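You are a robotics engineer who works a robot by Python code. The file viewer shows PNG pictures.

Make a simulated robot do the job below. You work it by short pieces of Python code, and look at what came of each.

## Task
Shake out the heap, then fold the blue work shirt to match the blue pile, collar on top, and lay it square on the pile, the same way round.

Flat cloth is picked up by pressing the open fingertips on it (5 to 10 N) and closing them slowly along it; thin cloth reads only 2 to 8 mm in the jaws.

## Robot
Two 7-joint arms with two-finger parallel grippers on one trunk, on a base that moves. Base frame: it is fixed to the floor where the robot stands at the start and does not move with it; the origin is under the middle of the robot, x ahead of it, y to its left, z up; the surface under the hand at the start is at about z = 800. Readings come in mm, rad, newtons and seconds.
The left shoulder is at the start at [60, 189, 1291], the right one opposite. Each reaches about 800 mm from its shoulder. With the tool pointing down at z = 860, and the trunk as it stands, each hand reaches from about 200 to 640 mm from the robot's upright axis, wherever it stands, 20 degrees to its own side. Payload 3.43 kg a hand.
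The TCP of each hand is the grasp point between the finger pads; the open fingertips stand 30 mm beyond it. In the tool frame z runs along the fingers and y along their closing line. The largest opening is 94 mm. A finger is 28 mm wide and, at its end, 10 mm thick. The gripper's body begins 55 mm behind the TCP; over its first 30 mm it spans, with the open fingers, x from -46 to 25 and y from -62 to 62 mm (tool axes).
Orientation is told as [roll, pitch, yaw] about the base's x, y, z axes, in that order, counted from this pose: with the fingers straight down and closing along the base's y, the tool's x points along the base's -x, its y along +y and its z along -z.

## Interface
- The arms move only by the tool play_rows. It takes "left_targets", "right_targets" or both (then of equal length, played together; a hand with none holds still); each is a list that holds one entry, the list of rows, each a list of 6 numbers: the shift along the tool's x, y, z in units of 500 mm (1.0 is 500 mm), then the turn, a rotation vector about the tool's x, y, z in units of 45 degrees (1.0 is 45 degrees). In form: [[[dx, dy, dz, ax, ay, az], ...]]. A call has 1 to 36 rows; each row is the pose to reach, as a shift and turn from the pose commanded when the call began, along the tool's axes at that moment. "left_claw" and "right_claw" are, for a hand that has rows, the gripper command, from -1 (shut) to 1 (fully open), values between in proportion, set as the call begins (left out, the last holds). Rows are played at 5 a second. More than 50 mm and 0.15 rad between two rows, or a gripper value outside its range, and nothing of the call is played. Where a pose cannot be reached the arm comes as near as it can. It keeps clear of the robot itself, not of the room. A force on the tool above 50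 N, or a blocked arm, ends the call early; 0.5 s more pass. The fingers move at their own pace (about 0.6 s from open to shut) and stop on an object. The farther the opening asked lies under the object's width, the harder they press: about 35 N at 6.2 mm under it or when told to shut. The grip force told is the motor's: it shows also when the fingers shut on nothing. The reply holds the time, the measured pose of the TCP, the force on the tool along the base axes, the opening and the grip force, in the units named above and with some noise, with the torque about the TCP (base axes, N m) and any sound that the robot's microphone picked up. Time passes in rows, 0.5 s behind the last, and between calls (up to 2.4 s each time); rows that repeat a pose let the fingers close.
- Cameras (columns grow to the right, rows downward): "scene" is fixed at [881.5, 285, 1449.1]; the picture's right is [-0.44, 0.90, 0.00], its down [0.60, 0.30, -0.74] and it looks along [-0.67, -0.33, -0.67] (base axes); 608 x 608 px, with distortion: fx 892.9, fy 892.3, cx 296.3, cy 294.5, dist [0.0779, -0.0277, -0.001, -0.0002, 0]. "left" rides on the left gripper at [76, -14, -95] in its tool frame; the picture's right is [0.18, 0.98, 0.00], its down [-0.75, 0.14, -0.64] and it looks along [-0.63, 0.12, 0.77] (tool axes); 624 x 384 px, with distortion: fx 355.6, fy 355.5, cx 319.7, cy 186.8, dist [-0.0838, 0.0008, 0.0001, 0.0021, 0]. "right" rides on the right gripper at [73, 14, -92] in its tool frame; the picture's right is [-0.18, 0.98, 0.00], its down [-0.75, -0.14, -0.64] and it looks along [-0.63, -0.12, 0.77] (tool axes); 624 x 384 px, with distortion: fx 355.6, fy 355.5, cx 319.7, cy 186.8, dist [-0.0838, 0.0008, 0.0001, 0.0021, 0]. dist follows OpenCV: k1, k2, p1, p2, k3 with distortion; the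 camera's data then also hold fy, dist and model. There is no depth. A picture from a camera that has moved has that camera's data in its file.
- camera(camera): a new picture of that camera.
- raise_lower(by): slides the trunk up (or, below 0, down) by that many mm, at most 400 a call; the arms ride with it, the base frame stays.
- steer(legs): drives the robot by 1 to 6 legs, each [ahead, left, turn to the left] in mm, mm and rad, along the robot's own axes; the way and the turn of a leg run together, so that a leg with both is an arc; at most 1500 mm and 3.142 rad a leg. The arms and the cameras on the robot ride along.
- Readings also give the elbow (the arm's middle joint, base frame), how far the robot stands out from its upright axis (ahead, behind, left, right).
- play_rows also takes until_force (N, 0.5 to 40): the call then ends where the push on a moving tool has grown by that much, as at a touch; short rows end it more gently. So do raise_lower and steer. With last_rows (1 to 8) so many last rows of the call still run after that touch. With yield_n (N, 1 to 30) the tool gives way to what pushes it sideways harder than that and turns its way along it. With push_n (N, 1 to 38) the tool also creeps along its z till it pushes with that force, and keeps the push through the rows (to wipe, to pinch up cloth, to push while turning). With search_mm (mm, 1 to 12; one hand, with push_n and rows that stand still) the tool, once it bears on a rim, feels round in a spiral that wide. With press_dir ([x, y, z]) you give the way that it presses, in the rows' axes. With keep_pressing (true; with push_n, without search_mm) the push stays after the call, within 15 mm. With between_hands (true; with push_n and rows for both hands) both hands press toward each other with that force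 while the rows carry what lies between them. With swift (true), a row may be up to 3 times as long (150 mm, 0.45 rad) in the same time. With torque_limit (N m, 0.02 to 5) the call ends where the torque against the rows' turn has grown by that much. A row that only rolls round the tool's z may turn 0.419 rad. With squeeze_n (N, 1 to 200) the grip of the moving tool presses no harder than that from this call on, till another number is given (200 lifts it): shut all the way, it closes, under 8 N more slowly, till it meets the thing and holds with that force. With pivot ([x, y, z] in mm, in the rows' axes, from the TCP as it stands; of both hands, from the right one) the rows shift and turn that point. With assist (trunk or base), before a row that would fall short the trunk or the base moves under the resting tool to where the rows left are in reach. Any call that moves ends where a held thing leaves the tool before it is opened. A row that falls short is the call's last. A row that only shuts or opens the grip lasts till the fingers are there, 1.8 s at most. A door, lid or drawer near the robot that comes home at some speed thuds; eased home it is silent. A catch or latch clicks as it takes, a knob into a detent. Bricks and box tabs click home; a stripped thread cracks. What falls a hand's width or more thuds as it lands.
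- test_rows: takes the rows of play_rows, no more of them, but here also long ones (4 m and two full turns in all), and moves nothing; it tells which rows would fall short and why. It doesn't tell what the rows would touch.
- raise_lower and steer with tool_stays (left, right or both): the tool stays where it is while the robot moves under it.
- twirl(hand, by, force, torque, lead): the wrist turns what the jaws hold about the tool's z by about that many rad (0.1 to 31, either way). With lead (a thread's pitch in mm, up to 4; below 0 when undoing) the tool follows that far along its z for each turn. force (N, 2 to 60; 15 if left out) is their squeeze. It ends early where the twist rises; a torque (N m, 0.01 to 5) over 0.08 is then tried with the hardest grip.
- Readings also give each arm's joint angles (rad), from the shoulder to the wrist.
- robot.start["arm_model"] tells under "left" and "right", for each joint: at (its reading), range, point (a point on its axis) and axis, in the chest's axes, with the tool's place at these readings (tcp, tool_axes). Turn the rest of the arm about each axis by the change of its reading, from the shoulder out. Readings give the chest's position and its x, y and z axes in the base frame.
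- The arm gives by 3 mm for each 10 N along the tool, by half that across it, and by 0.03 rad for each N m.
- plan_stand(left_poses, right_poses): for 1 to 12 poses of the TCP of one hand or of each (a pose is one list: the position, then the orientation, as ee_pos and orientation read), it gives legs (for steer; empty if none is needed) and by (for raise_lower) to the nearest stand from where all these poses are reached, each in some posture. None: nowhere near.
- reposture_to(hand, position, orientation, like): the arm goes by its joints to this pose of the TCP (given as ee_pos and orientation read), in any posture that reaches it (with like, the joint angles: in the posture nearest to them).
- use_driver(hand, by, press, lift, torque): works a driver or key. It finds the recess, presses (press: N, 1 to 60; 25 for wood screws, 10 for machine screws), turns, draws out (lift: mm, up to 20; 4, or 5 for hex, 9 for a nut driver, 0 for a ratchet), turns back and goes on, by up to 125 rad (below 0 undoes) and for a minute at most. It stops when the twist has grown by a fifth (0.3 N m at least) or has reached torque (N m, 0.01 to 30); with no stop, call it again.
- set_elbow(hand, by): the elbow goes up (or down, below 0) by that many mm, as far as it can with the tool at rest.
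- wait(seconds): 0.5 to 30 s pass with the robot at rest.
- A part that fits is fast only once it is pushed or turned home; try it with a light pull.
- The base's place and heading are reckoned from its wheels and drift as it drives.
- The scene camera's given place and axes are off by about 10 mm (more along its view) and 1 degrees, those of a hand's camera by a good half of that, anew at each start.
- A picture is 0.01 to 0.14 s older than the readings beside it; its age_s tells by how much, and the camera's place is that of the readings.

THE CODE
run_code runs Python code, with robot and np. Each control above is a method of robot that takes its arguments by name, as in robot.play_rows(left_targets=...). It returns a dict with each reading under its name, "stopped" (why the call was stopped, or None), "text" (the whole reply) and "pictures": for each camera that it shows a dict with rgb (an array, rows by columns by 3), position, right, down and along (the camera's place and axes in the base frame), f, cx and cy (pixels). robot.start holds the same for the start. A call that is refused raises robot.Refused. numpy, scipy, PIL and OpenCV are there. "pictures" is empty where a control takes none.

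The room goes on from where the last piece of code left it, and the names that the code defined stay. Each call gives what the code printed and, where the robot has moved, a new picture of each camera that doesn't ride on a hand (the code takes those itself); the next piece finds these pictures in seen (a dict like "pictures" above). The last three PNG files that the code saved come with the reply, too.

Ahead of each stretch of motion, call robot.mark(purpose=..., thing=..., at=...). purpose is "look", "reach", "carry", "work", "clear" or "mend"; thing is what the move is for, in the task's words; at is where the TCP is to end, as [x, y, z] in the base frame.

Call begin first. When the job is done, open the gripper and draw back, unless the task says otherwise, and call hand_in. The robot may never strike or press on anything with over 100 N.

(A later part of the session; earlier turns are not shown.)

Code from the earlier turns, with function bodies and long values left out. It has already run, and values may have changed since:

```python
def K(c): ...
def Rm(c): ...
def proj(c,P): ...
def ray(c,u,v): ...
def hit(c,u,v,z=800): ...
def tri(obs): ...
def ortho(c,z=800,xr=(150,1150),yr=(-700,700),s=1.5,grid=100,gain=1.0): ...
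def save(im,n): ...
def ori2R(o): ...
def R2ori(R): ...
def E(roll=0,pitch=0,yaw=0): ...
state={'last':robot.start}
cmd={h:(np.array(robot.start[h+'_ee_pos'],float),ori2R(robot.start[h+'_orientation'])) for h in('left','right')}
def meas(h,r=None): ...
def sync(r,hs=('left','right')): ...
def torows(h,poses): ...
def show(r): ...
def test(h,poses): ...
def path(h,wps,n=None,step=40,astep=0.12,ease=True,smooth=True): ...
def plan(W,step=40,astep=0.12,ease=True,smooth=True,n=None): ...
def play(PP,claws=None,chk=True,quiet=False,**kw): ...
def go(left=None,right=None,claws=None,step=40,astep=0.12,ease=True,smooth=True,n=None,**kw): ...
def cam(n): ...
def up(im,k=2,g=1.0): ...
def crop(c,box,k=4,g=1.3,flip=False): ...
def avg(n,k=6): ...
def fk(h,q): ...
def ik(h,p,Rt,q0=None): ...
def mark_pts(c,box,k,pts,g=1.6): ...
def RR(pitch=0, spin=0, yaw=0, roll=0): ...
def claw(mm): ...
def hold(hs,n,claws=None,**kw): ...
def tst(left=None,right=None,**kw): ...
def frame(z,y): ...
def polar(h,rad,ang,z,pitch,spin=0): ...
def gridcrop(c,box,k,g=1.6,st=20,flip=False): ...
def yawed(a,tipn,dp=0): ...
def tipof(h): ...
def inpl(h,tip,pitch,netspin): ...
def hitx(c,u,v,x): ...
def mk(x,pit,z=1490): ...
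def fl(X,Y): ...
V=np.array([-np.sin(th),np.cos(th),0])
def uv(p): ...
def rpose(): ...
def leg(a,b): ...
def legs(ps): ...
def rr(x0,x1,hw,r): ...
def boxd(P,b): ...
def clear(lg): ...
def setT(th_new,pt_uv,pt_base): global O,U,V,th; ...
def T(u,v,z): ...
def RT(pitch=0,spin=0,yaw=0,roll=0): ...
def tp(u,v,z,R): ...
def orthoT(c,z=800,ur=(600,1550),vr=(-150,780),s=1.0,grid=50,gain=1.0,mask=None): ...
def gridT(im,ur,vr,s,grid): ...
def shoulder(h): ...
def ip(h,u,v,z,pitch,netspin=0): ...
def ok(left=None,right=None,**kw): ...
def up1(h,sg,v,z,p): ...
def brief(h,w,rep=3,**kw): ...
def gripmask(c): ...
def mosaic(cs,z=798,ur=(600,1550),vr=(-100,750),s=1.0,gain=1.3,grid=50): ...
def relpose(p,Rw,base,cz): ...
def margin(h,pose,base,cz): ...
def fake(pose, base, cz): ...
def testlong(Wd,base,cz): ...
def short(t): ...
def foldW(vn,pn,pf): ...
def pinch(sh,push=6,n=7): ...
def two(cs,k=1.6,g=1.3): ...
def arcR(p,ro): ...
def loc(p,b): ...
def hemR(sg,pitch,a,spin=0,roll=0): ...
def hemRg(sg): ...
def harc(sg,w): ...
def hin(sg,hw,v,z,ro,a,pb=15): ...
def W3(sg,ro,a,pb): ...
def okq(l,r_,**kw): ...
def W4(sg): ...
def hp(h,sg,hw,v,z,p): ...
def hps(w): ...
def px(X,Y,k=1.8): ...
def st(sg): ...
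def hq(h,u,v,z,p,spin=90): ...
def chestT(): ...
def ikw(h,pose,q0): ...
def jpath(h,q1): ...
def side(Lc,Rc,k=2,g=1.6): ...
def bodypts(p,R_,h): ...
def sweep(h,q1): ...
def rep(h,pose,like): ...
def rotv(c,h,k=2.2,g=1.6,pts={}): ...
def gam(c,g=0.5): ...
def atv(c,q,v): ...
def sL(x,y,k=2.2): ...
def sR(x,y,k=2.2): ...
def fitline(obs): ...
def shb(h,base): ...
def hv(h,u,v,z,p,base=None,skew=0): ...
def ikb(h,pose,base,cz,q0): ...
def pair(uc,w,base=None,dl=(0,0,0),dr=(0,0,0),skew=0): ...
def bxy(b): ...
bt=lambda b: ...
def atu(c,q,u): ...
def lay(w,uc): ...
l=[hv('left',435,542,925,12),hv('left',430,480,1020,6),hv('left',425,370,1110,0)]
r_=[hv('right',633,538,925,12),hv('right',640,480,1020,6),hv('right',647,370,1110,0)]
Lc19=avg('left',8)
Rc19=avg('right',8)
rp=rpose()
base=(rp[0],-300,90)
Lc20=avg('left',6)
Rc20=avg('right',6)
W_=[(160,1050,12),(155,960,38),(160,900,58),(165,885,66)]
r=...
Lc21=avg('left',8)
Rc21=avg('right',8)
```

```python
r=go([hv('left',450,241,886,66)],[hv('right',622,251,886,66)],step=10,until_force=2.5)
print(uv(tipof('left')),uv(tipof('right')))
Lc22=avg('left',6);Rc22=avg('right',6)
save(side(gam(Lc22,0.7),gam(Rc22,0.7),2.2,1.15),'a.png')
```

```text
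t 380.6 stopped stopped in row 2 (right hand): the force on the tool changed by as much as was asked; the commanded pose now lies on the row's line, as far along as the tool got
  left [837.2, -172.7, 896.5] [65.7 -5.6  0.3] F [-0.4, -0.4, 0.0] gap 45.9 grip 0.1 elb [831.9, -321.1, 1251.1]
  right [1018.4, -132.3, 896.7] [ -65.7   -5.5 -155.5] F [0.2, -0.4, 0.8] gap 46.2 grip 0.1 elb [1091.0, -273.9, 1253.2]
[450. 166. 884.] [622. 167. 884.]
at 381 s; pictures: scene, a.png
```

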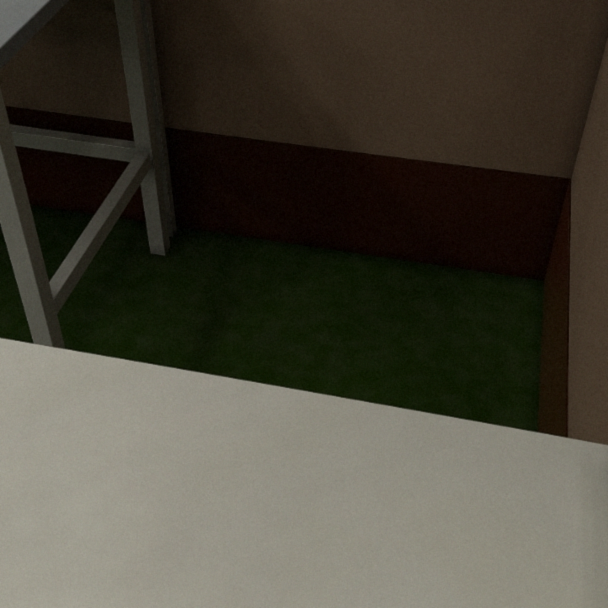

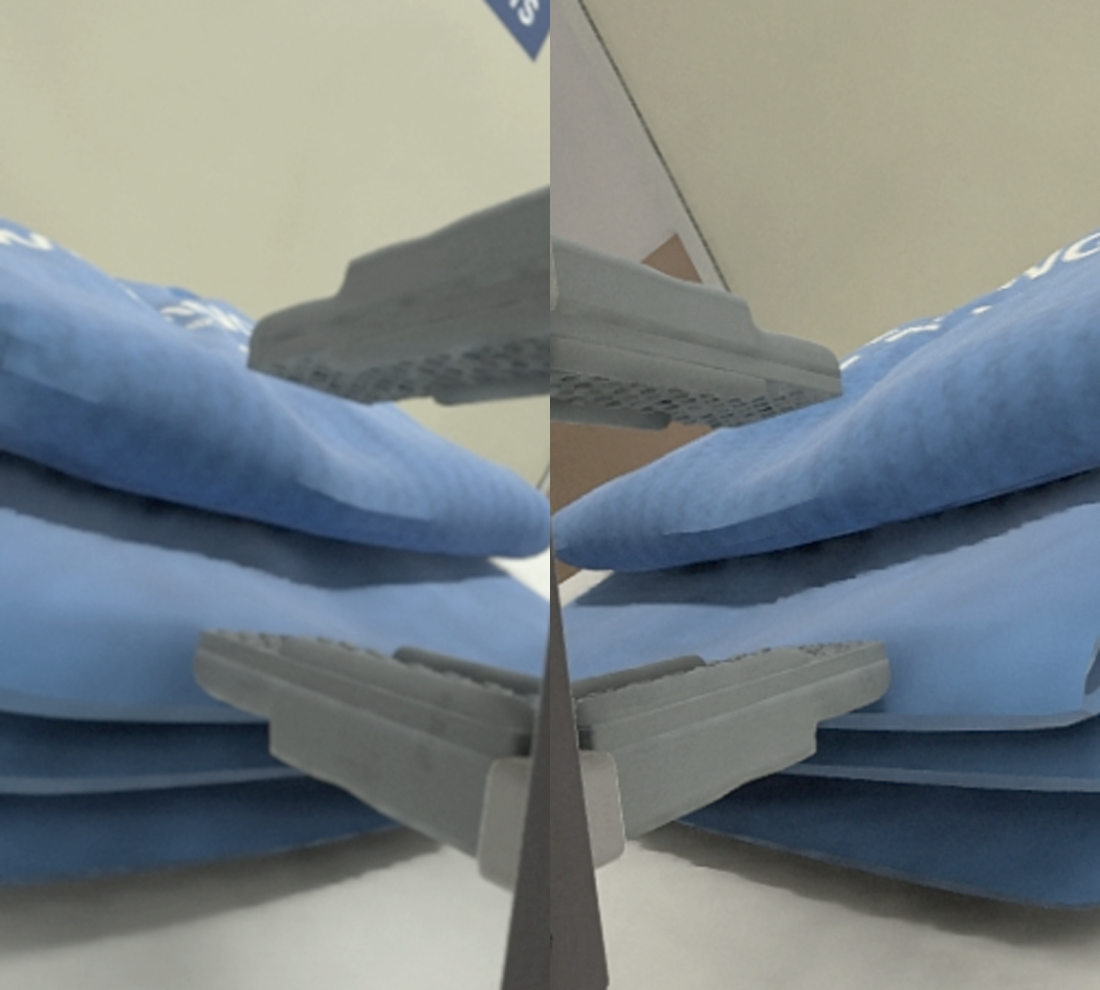

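```python
r=go([hv('left',450,167,889,66),hv('left',450,200,889,66),hv('left',450,241,888,66)],[hv('right',622,167,890,66),hv('right',622,205,890,66),hv('right',622,251,889,66)],step=8,until_force=3)
print(uv(tipof('left')),uv(tipof('right')))
Lc22=avg('left',6);Rc22=avg('right',6)
save(side(gam(Lc22,0.7),gam(Rc22,0.7),2.2,1.15),'a.png')
```

```text
t 384.8 stopped None
  left [821.5, -100.4, 900.0] [66.2 -4.7  2.1] F [-0.5, -0.6, 0.0] gap 45.9 grip 0.0 elb [822.0, -305.0, 1256.0]
  right [999.7, -50.5, 901.3] [ -65.9   -4.5 -157.8] F [0.7, -1.1, 1.2] gap 46.2 grip 0.0 elb [1090.0, -253.0, 1256.0]
[450. 241. 888.] [622. 251. 889.]
at 385 s; pictures: scene, a.png
```

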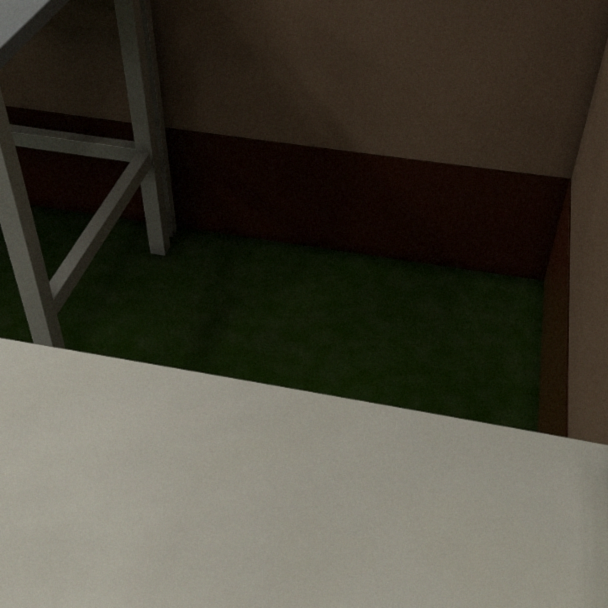

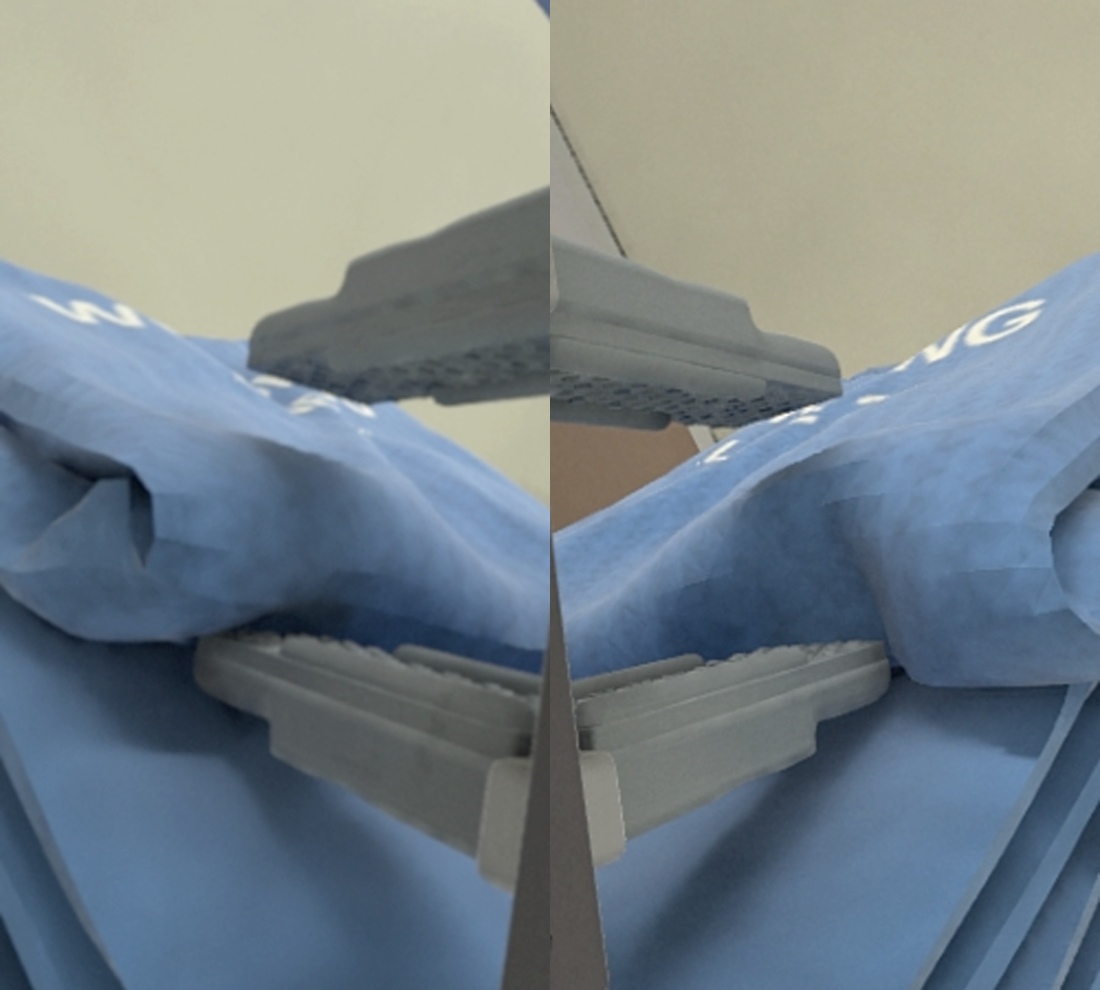

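```python
r=play({'left':[hv('left',450,242,885,66),hv('left',450,243,882,66),hv('left',450,243,881,66)],'right':[hv('right',622,251,886,66),hv('right',622,251,883,66),hv('right',622,251,882,66)]},{'left':claw(28),'right':claw(28)},quiet=True)
r=play({'left':[hv('left',450,242,878,66)]+[hv('left',450,241,876,66)]*4,'right':[hv('right',622,250,879,66)]+[hv('right',622,249,877,66)]*4},{'left':-1,'right':-1},squeeze_n=34)
Lc23=avg('left',6);Rc23=avg('right',6)
save(side(gam(Lc23,0.7),gam(Rc23,0.7),2.2,1.15),'a.png')
```

```text
t 386.8 stopped None
  left [821.5, -100.1, 888.5] [65.9 -4.5  2.5] F [-0.1, -0.6, 0.4] gap 7.8 grip 26.1 elb [822.8, -307.9, 1245.1]
  right [999.7, -52.6, 889.5] [ -65.7   -4.1 -157.8] F [0.1, -0.4, 1.3] gap 6.8 grip 24.6 elb [1090.0, -256.1, 1245.0]
at 387 s; pictures: scene, a.png
```

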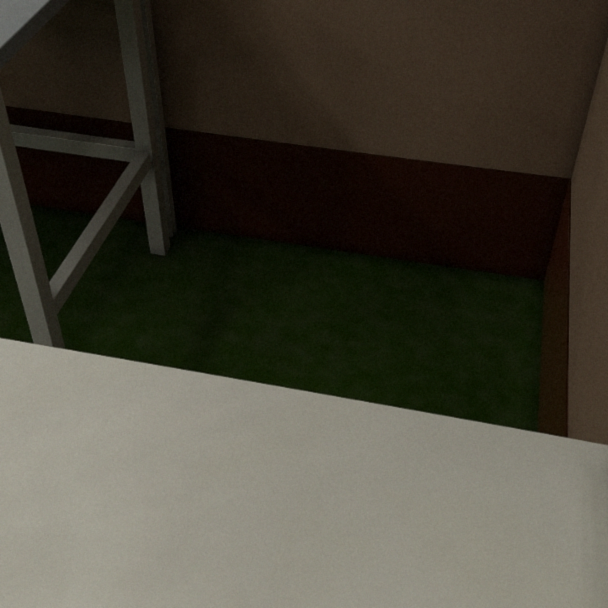

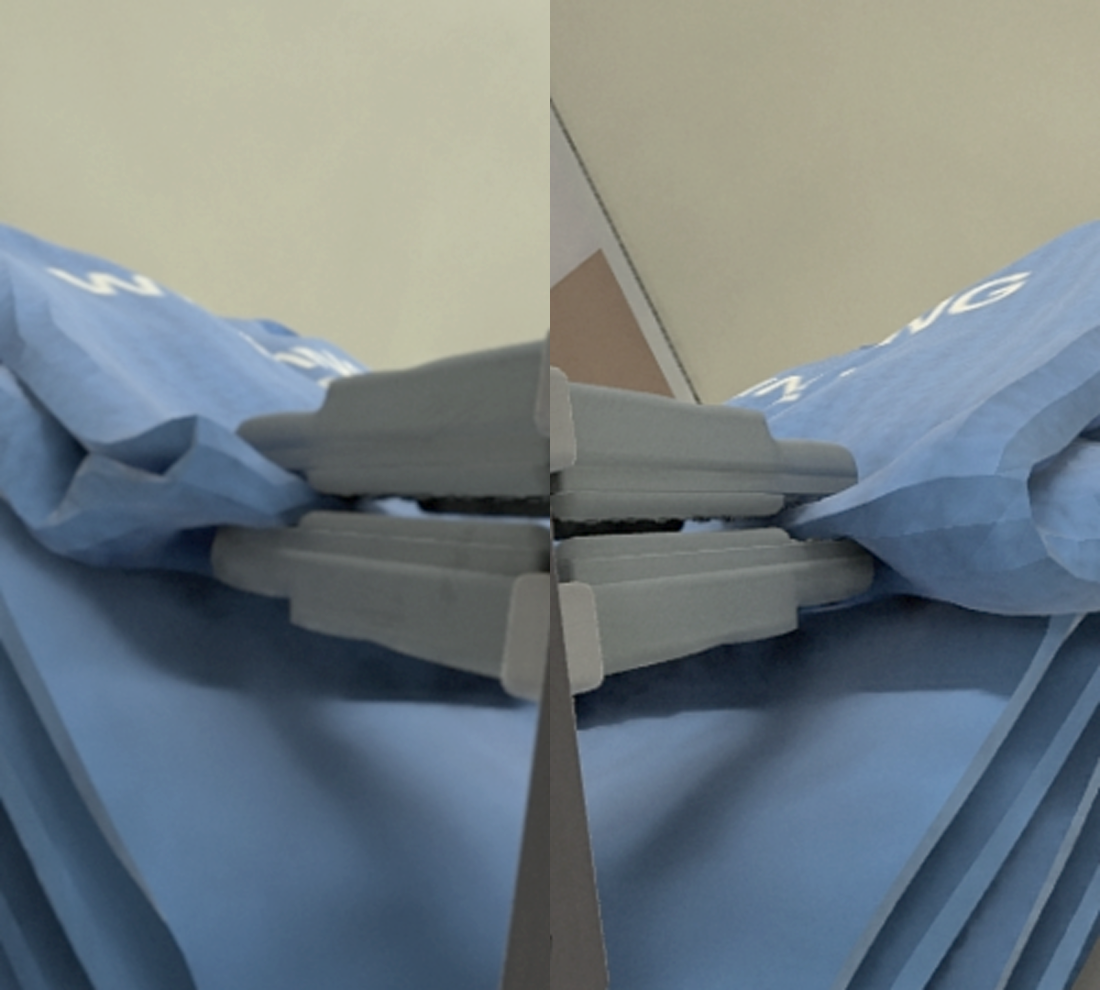

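```python
robot.mark(purpose='mend',thing='folded blue work shirt, drawn flush with the pile',at=[float(x) for x in T(534,140,890)])
r=go([hv('left',449,228,888,66),hv('left',448,190,892,66),hv('left',447,167,880,66)],[hv('right',621,234,889,66),hv('right',621,192,893,66),hv('right',620,166,881,66)],step=9)
print([x for x in r['text'].split('\n') if 'lean' in x],r['left_joint angles'])
Lc24=avg('left',6);Rc24=avg('right',6)
save(side(gam(Lc24,0.7),gam(Rc24,0.7),2.2,1.15),'a.png')
```

```text
t 389.5 stopped None
  left [834.4, -172.6, 892.4] [65.8 -5.1  1.1] F [-0.6, 0.1, -0.1] gap 7.8 grip 26.4 elb [833.1, -322.9, 1246.9]
  right [1016.0, -133.3, 892.9] [ -65.9   -5.3 -155.9] F [-0.1, 0.0, 0.9] gap 6.8 grip 24.9 elb [1087.0, -277.0, 1247.9]
[] [-0.269, 1.381, 1.014, 1.016, 0.024, -1.421, -1.466]
at 390 s; pictures: scene, a.png
```

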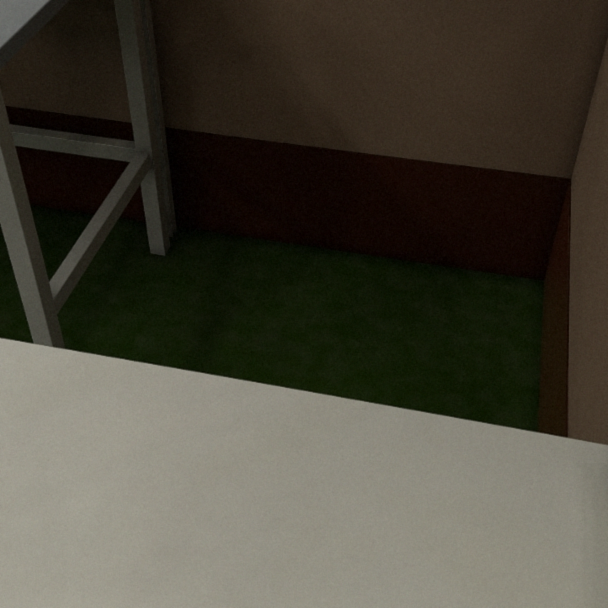

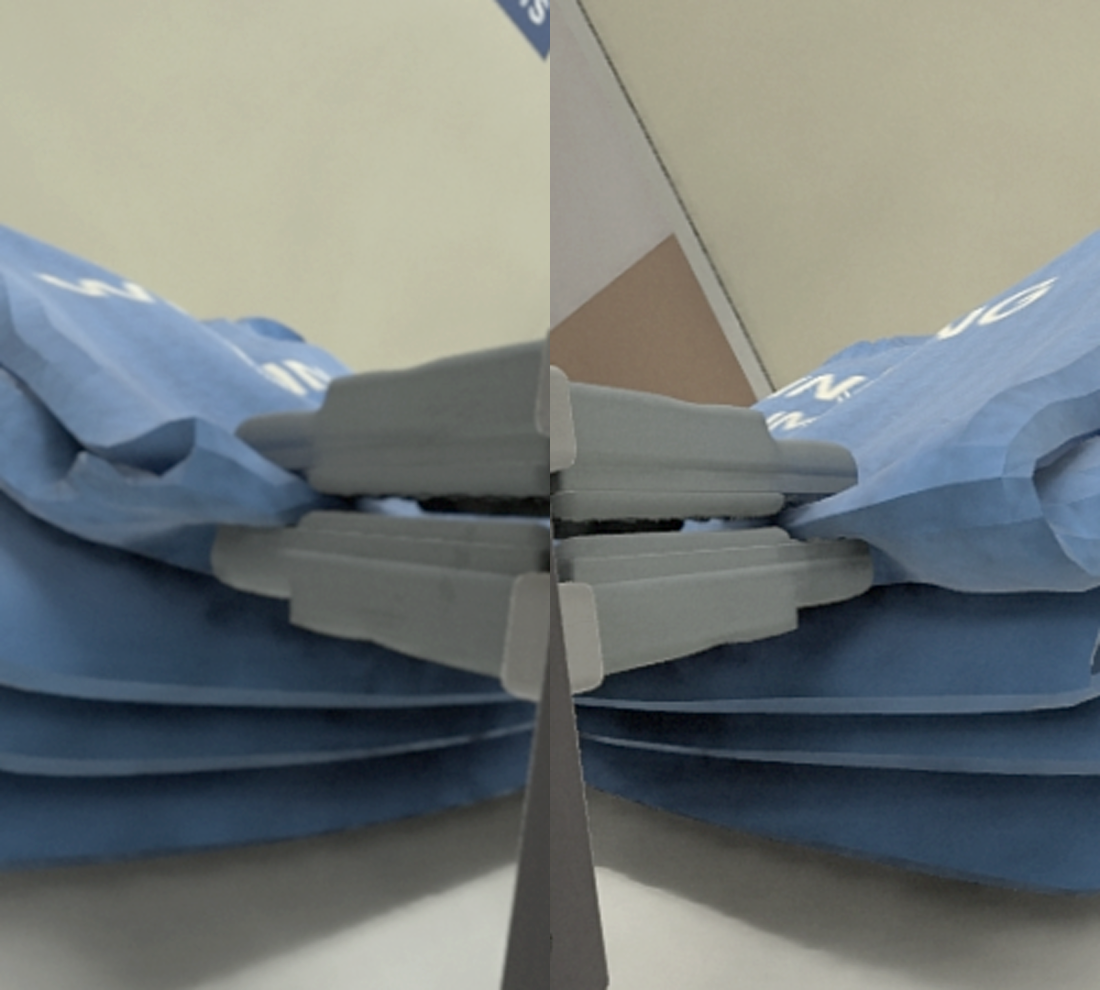

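```python
robot.mark(purpose='clear',thing='folded blue work shirt on the pile',at=[float(x) for x in T(536,160,1150)])
r=go([hv('left',447,160,882,66),hv('left',447,128,888,66)],[hv('right',620,159,883,66),hv('right',620,127,889,66)],claws={'left':claw(30),'right':claw(30)},step=12,quiet=True)
W_=[(120,930,58),(130,1020,42),(170,1130,24)]
r=go([hv('left',u,*x) for u,x in zip((443,430,405),W_)],[hv('right',u,*x) for u,x in zip((625,640,667),W_)],claws={'left':1,'right':1},step=32,astep=0.1)
print([x for x in r['text'].split('\n') if 'lean' in x],r['left_joint angles'])
Lc25=avg('left',8);Rc25=avg('right',8)
save(np.vstack([up(Lc25['rgb'][:260],1.6,1.3),up(Rc25['rgb'][:260],1.6,1.3)]),'a.png')
save(np.hstack([orthoT(c,z=872,ur=(330,750),vr=(80,620),s=0.65,gain=1.3) for c in(Lc25,Rc25)]),'b.png')
```

```text
t 394.1 stopped None
  left [794.8, -164.6, 1157.7] [23.9 -3.2 11.4] F [-0.3, -0.3, -0.1] gap 93.8 grip 0.0 elb [809.0, -377.0, 1587.0]
  right [1052.6, -107.4, 1157.2] [ -24.    -3.1 -166.4] F [0.4, -0.7, 0.3] gap 93.8 grip 0.0 elb [1129.0, -313.0, 1582.8]
[] [-0.157, 0.26, 0.604, 1.92, 0.072, -0.065, -1.496]
at 394 s; pictures: scene, a.png, b.png
```

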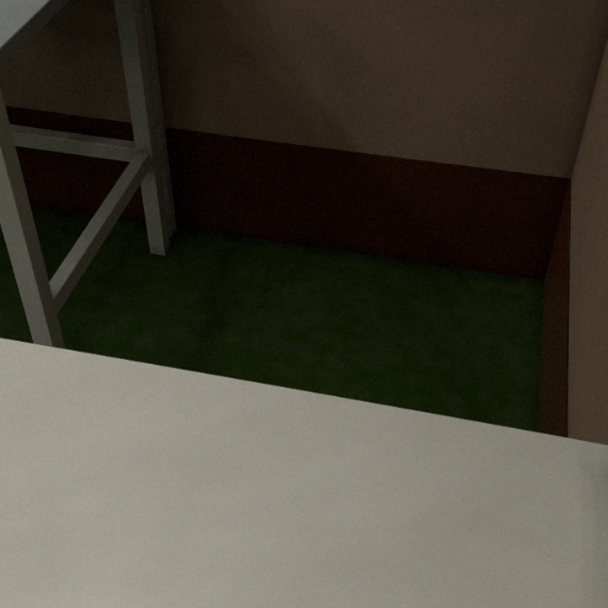

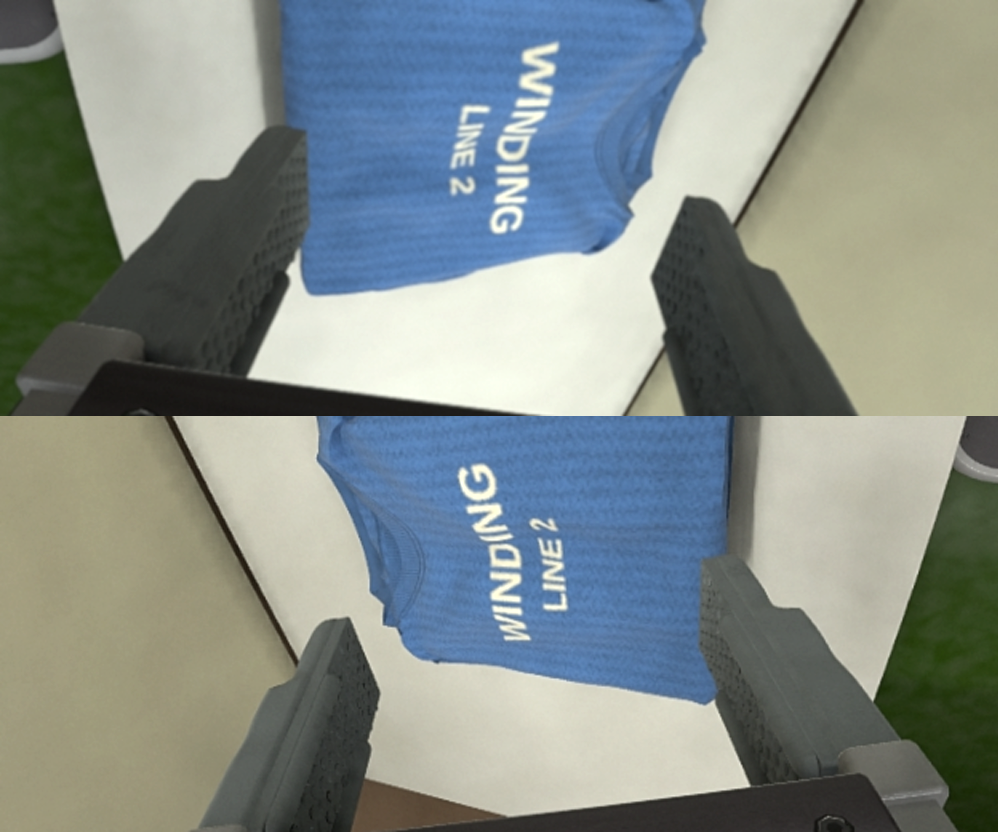

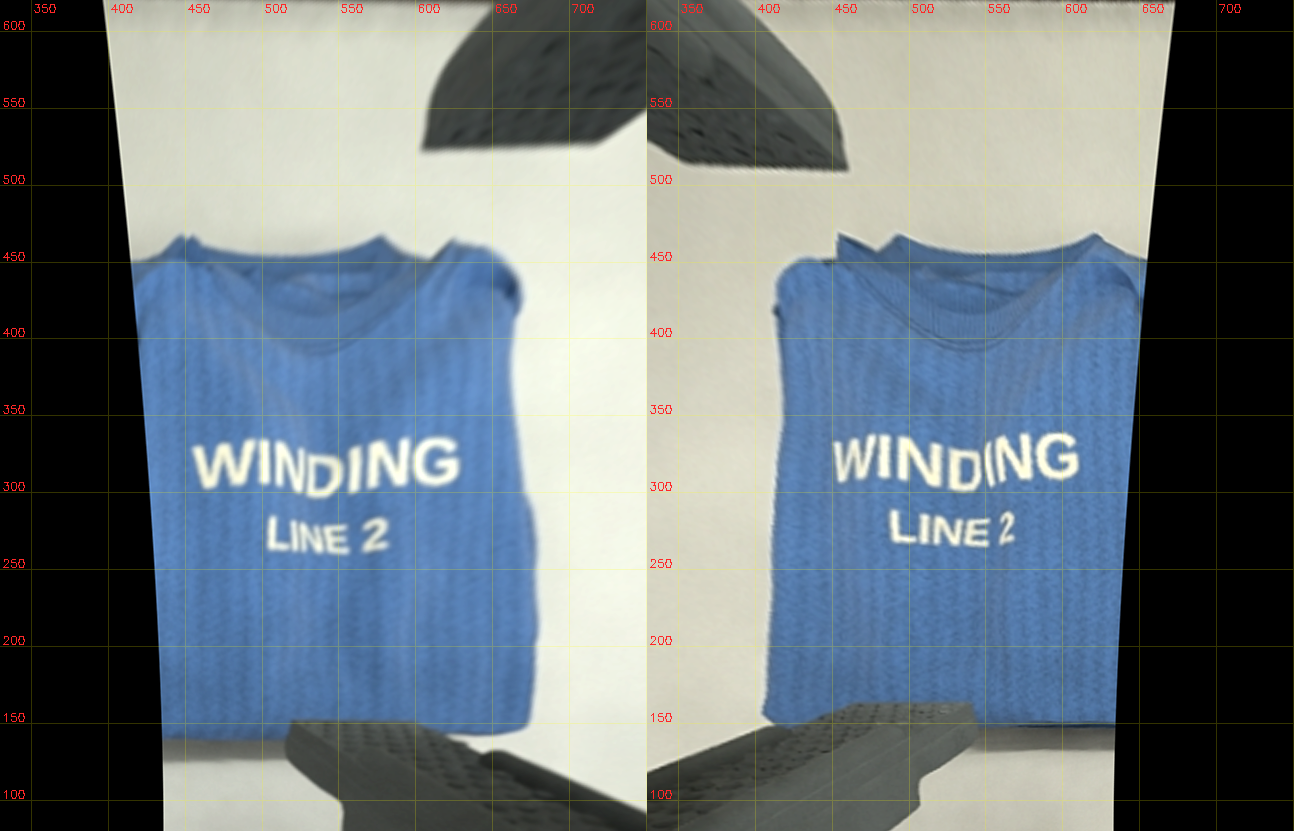

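```python
Lc25=avg('left',16);Rc25=avg('right',16)
save(np.vstack([orthoT(gam(c,.8),z=868,ur=(380,700),vr=(360,510),s=0.3,gain=1.2,grid=None) for c in(Lc25,Rc25)]),'a.png')
```

```text
at 394 s; pictures: a.png
```

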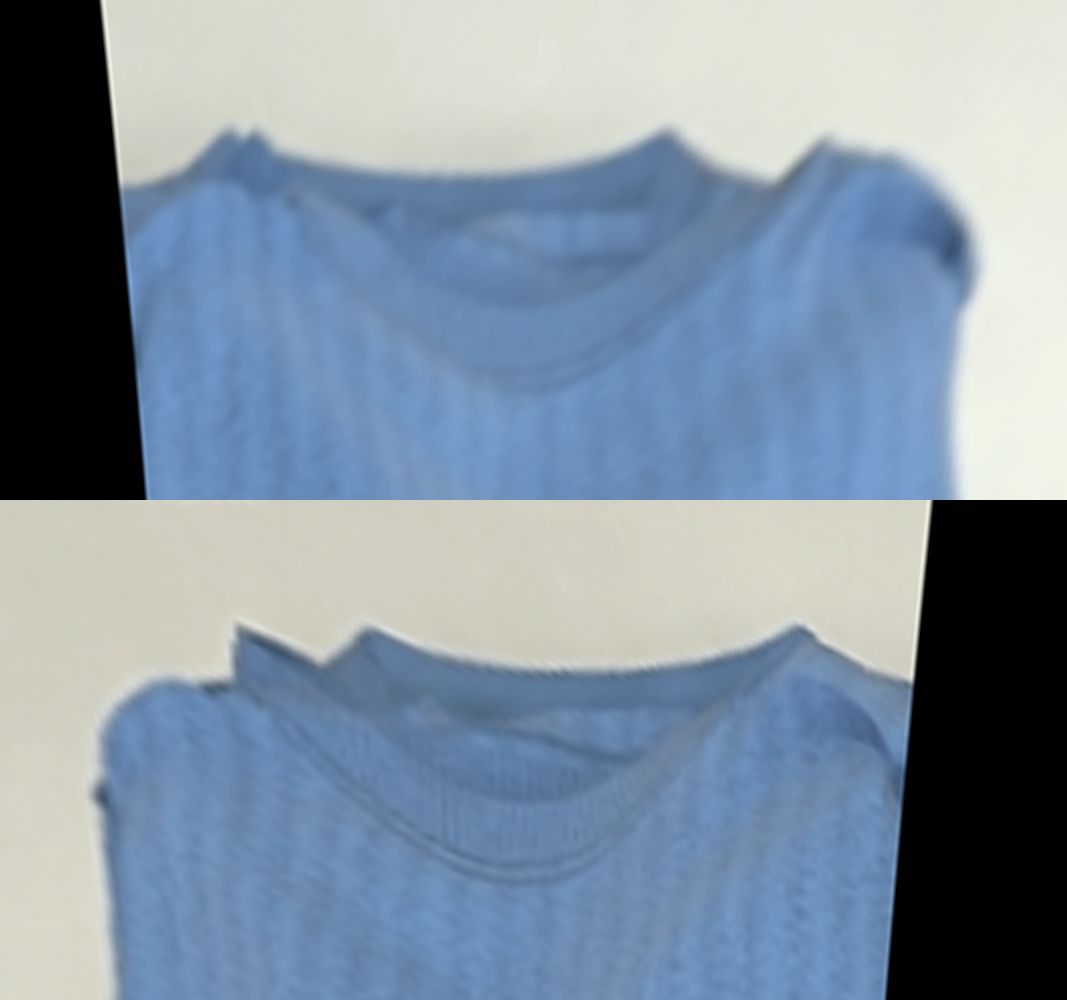

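```python
robot.mark(purpose='look',thing='collar of the blue work shirt',at=[float(x) for x in T(536,420,1060)])
rp=rpose()
r=robot.steer(legs=[[190,0,0]]); sync(r); print(rpose()[:2],np.degrees(rpose()[2]),uv(tipof('left')),uv(tipof('right')))
r=go([hv('left',420,435,1020,6)],[hv('right',652,435,1020,6)],step=30,astep=0.08)
print(r['left_joint angles'],r['right_joint angles'])
Lc26=avg('left',12);Rc26=avg('right',12)
save(np.vstack([up(Lc26['rgb'][:260],1.6,1.3),up(Rc26['rgb'][:260],1.6,1.3)]),'a.png')
save(np.vstack([orthoT(gam(c,.85),z=868,ur=(370,710),vr=(340,530),s=0.33,gain=1.25) for c in(Lc26,Rc26)]),'b.png')
```

```text
[ 532.52 -108.33] 89.9448537693912 [ 407.  359. 1130.] [ 667.  358. 1130.]
t 398.3 stopped None
  left [750.2, 106.6, 1050.7] [ 6.1 -0.9 12.3] F [-0.3, -0.3, -0.1] gap 93.8 grip 0.1 elb [762.9, -87.1, 1471.0]
  right [977.8, 157.1, 1049.5] [  -5.7   -0.9 -167.3] F [0.1, -0.6, 0.2] gap 93.8 grip 0.0 elb [1050.1, -33.0, 1460.9]
[-0.157, 0.937, 0.321, 1.344, -0.005, 0.429, -1.412] [-0.145, 0.838, 0.552, 1.164, 0.002, 0.483, -1.429]
at 398 s; pictures: scene, a.png, b.png
```

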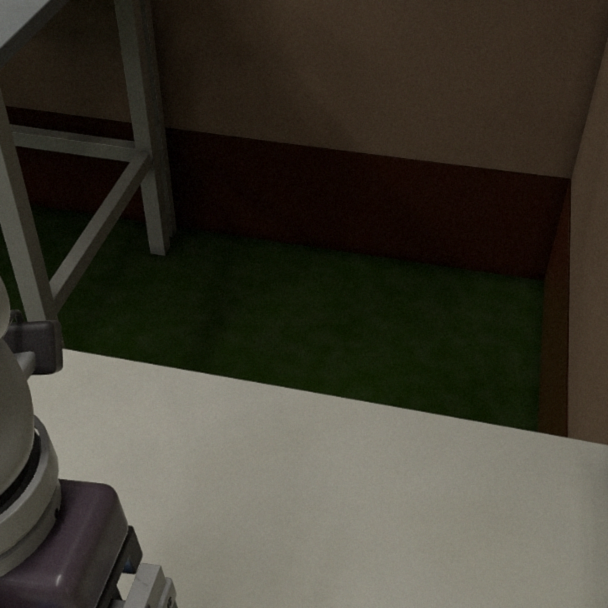

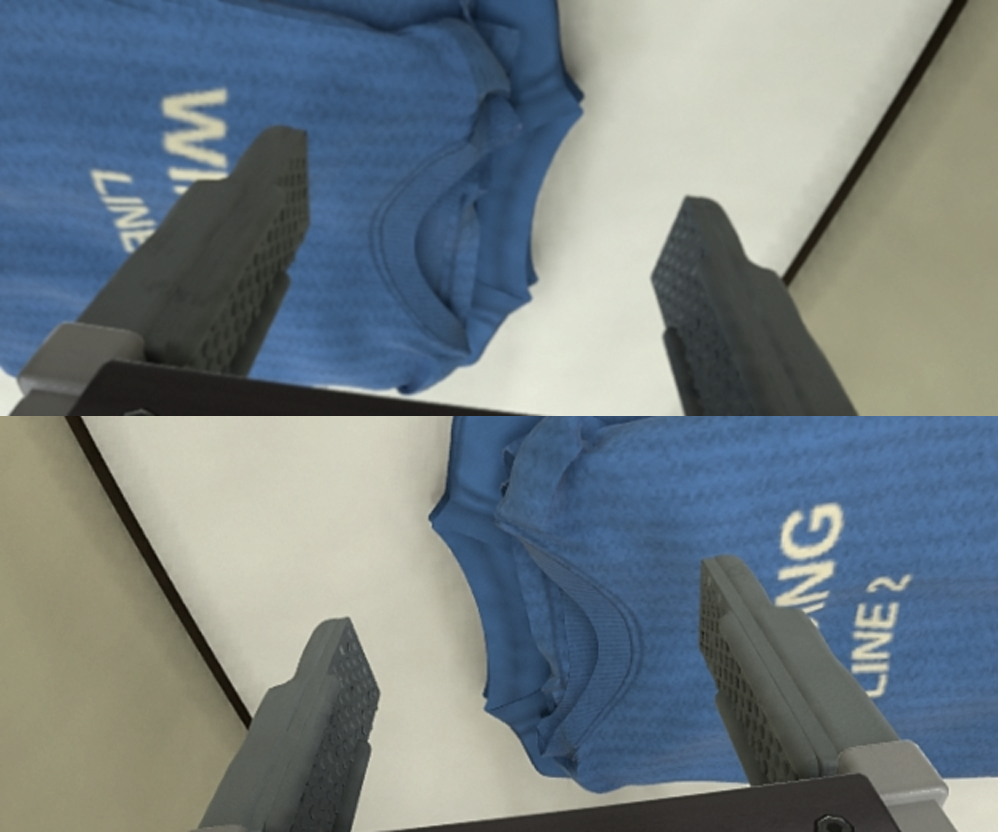

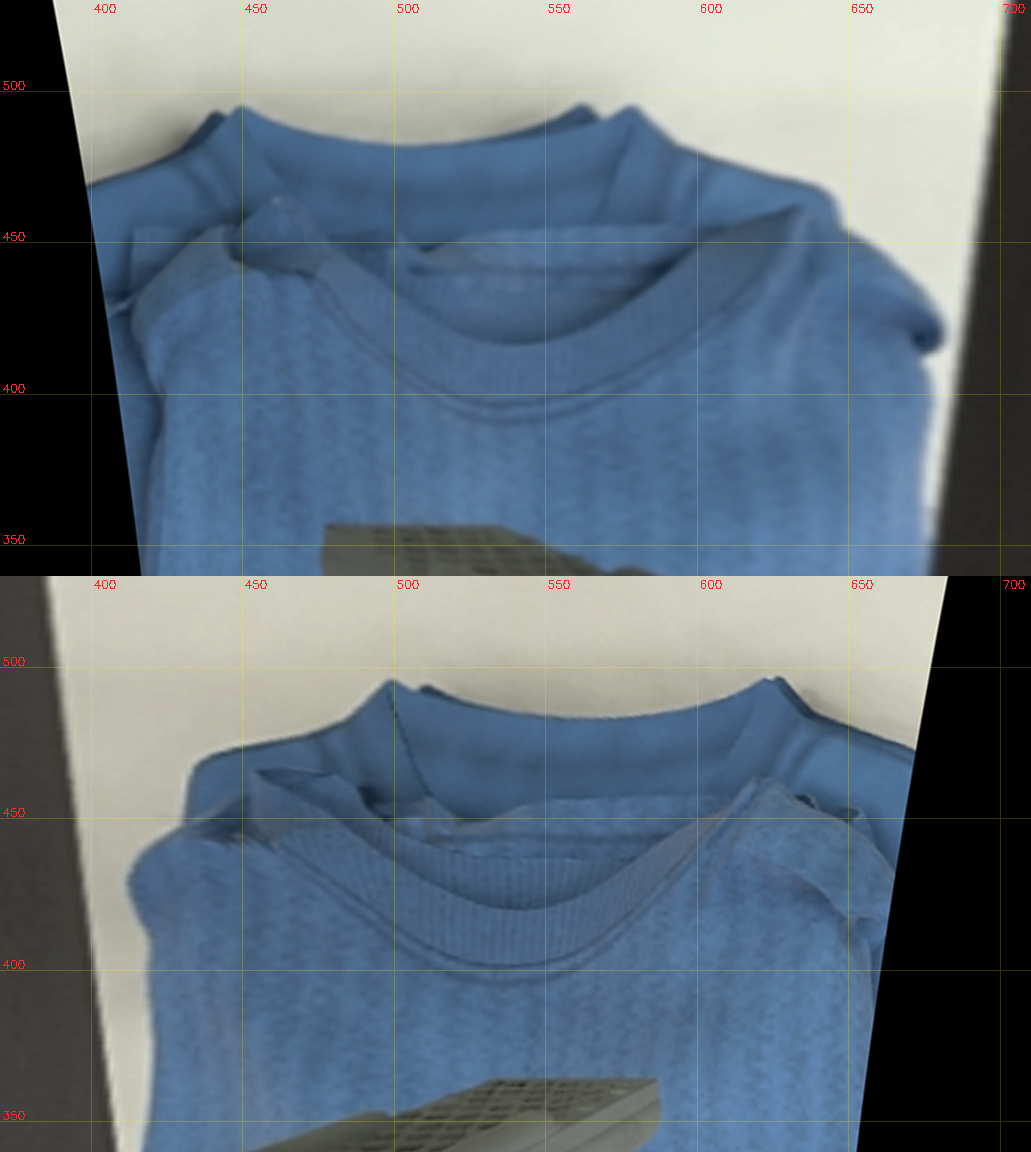

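```python
robot.mark(purpose='mend',thing='back of the collar of the blue work shirt, stroked out flat',at=[float(x) for x in T(540,462,898)])
l=[hv('left',385,400,1050,6),hv('left',365,385,1060,6)]
r_=[hv('right',556,434,935,3),hv('right',541,433,878,2)]
r=go(l,r_,claws={'right':claw(0)},step=26,squeeze_n=20)
r=hold(('right',),6,push_n=3.5)
print(uv(tipof('right')))
Lc27=avg('left',6);Rc27=avg('right',6)
save(np.vstack([up(Lc27['rgb'][:260],1.6,1.4),up(Rc27['rgb'][:260],1.6,1.5)]),'a.png')
```

```text
t 400.8 stopped None
  left [707.7, 46.0, 1089.8] [ 6.2 -0.2 12.3] F [-0.1, 0.0, -0.2] gap 93.8 grip 0.2 elb [737.1, -122.2, 1526.0]
  right [869.3, 133.1, 907.8] [  -1.8   -0.7 -167.5] F [0.3, -0.3, 0.0] gap 33.7 grip 0.1 elb [982.0, -40.0, 1303.0]
t 402.7 stopped None
  left [707.8, 46.1, 1089.8] [ 6.2 -0.2 12.3] F [-0.2, -0.1, -0.1] gap 93.8 grip 0.1 elb [738.0, -121.8, 1526.0]
  right [869.4, 133.0, 900.3] [  -1.8   -0.6 -167.5] F [0.2, -0.5, 0.0] gap 0.0 grip 27.9 elb [982.1, -41.1, 1294.0]
[541. 432. 870.]
at 403 s; pictures: scene, a.png
```

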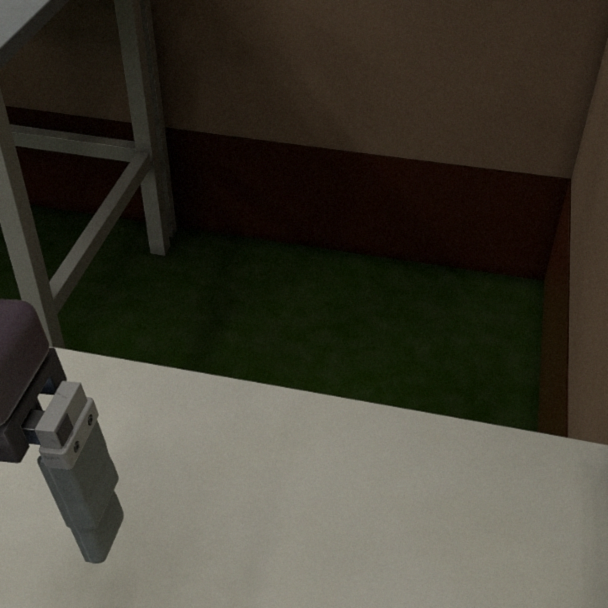

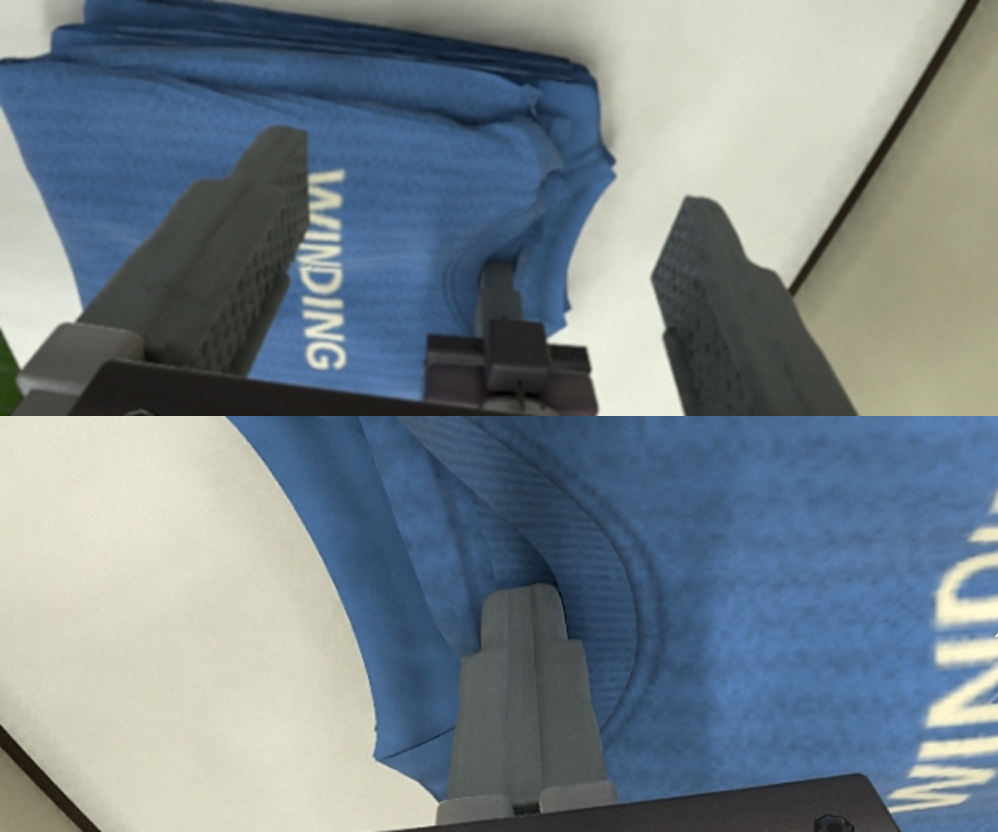

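```python
r=hold(('right',),7,push_n=3.5)
a=uv(tipof('right')); print(a)
if r['right_wrist_force'][2]>1.5:
    p0,R0_=cmd['right']
    r=play({'right':[(p0+V*d,R0_) for d in(2,6,10,14,18,22,26,28)]},chk=False,push_n=3.5)
    print(uv(tipof('right')))
Lc28=avg('left',6);Rc28=avg('right',6)
save(np.vstack([up(Lc28['rgb'][:260],1.6,1.4),up(Rc28['rgb'][:260],1.6,1.5)]),'a.png')
```

```text
t 404.7 stopped None
  left [707.8, 46.1, 1089.8] [ 6.2 -0.2 12.3] F [0.0, 0.0, -0.2] gap 93.8 grip 0.1 elb [738.0, -121.8, 1526.0]
  right [869.1, 133.3, 891.6] [  -1.8   -0.6 -167.5] F [-0.1, -0.7, 1.0] gap 0.0 grip 27.0 elb [982.8, -42.1, 1284.0]
[540. 433. 862.]
at 405 s; pictures: scene, a.png
```

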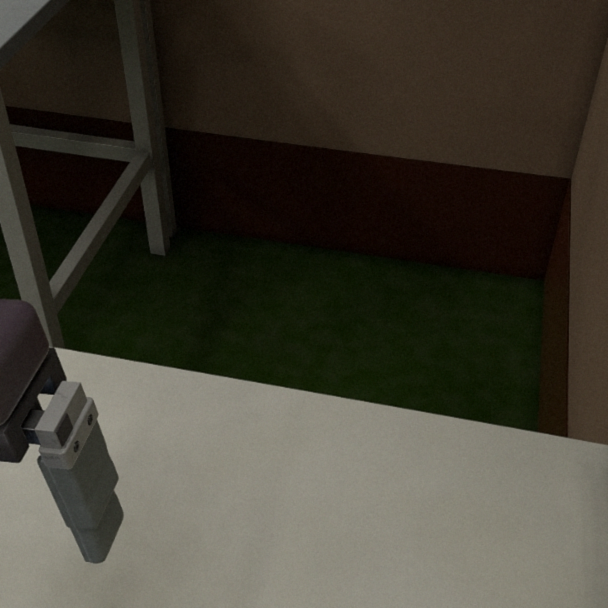

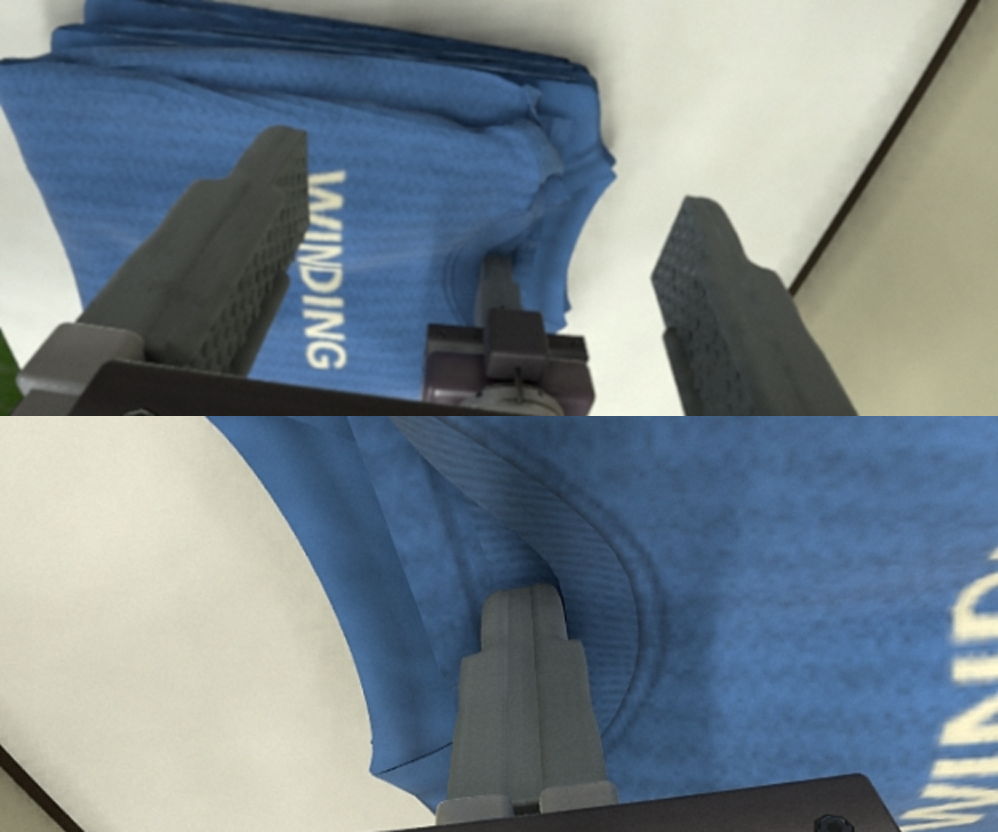

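```python
p0,R0_=cmd['right']
r=play({'right':[(p0+V*d,R0_) for d in(0,0,0,0,2,6,10,14,18,22,26,28)]},chk=False,push_n=3.5)
print(uv(tipof('right')))
Lc28=avg('left',6);Rc28=avg('right',6)
save(np.vstack([up(Lc28['rgb'][:260],1.6,1.4),up(Rc28['rgb'][:260],1.6,1.5)]),'a.png')
```

```text
t 407.5 stopped None
  left [707.9, 45.9, 1090.0] [ 6.2 -0.2 12.3] F [0.0, 0.0, 0.0] gap 93.8 grip 0.0 elb [737.1, -122.0, 1525.0]
  right [862.7, 160.7, 889.5] [  -1.6   -0.5 -167.6] F [-0.5, -2.4, 4.7] gap 0.0 grip 27.8 elb [994.0, -48.1, 1228.0]
[540. 461. 860.]
at 408 s; pictures: scene, a.png
```

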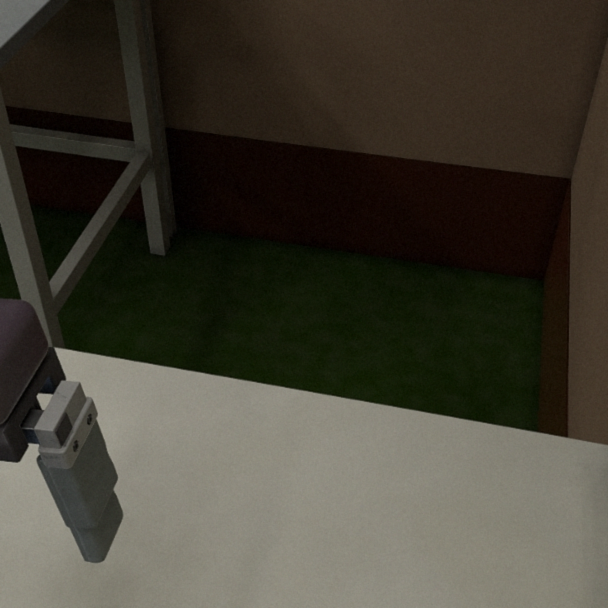

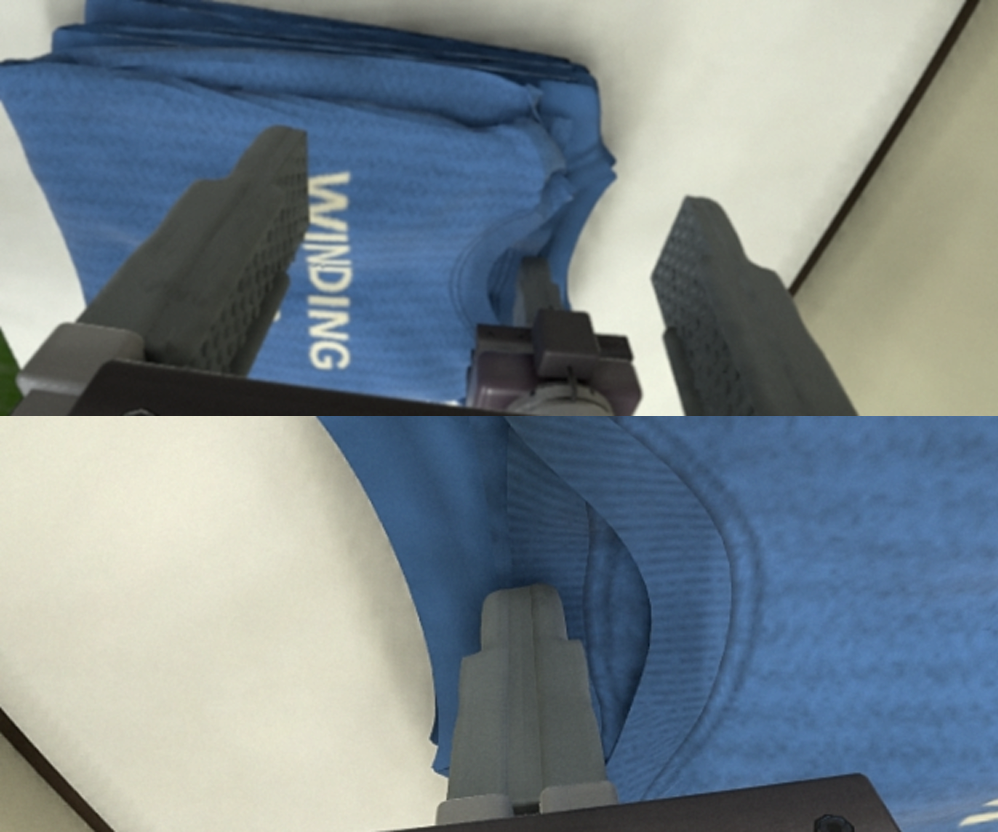

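```python
p0,R0_=cmd['right']
r=play({'right':[(p0+V*d,R0_) for d in(3,7,10,11)]},chk=False,push_n=3.5)
a=uv(tipof('right')); print(a)
robot.mark(purpose='clear',thing='folded blue work shirt on the pile',at=[float(x) for x in T(690,350,1150)])
r=go(None,[hv('right',a[0],a[1],900,2)],step=15,ease=False,quiet=True)
r=go([hv('left',375,360,1100,0),hv('left',385,335,1130,0)],[hv('right',600,430,1010,2),hv('right',687,335,1130,0)],claws={'right':1},step=35,squeeze_n=200)
Lc29=avg('left',12);Rc29=avg('right',12)
save(np.vstack([up(Lc29['rgb'][:260],1.6,1.3),up(Rc29['rgb'][:260],1.6,1.3)]),'a.png')
save(np.hstack([orthoT(c,z=872,ur=(340,740),vr=(90,550),s=0.6,gain=1.3) for c in(Lc29,Rc29)]),'b.png')
```

```text
t 408.2 stopped None
  left [707.7, 46.0, 1089.8] [ 6.2 -0.2 12.3] F [-0.1, -0.2, -0.2] gap 93.8 grip 0.2 elb [737.1, -122.0, 1525.0]
  right [862.6, 162.0, 889.7] [  -1.6   -0.5 -167.6] F [-0.5, -2.6, 4.0] gap 0.0 grip 27.1 elb [994.9, -49.0, 1223.0]
[540. 462. 860.]
t 412.4 stopped None
  left [738.3, 5.3, 1160.5] [ 0.2  0.3 12.4] F [-0.1, -0.1, 0.1] gap 93.8 grip 0.1 elb [757.9, -163.9, 1582.1]
  right [1034.9, 70.2, 1158.1] [  -0.3   -0.2 -167.5] F [0.2, -0.7, 0.3] gap 93.8 grip 0.2 elb [1085.0, -90.2, 1582.0]
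at 412 s; pictures: scene, a.png, b.png
```

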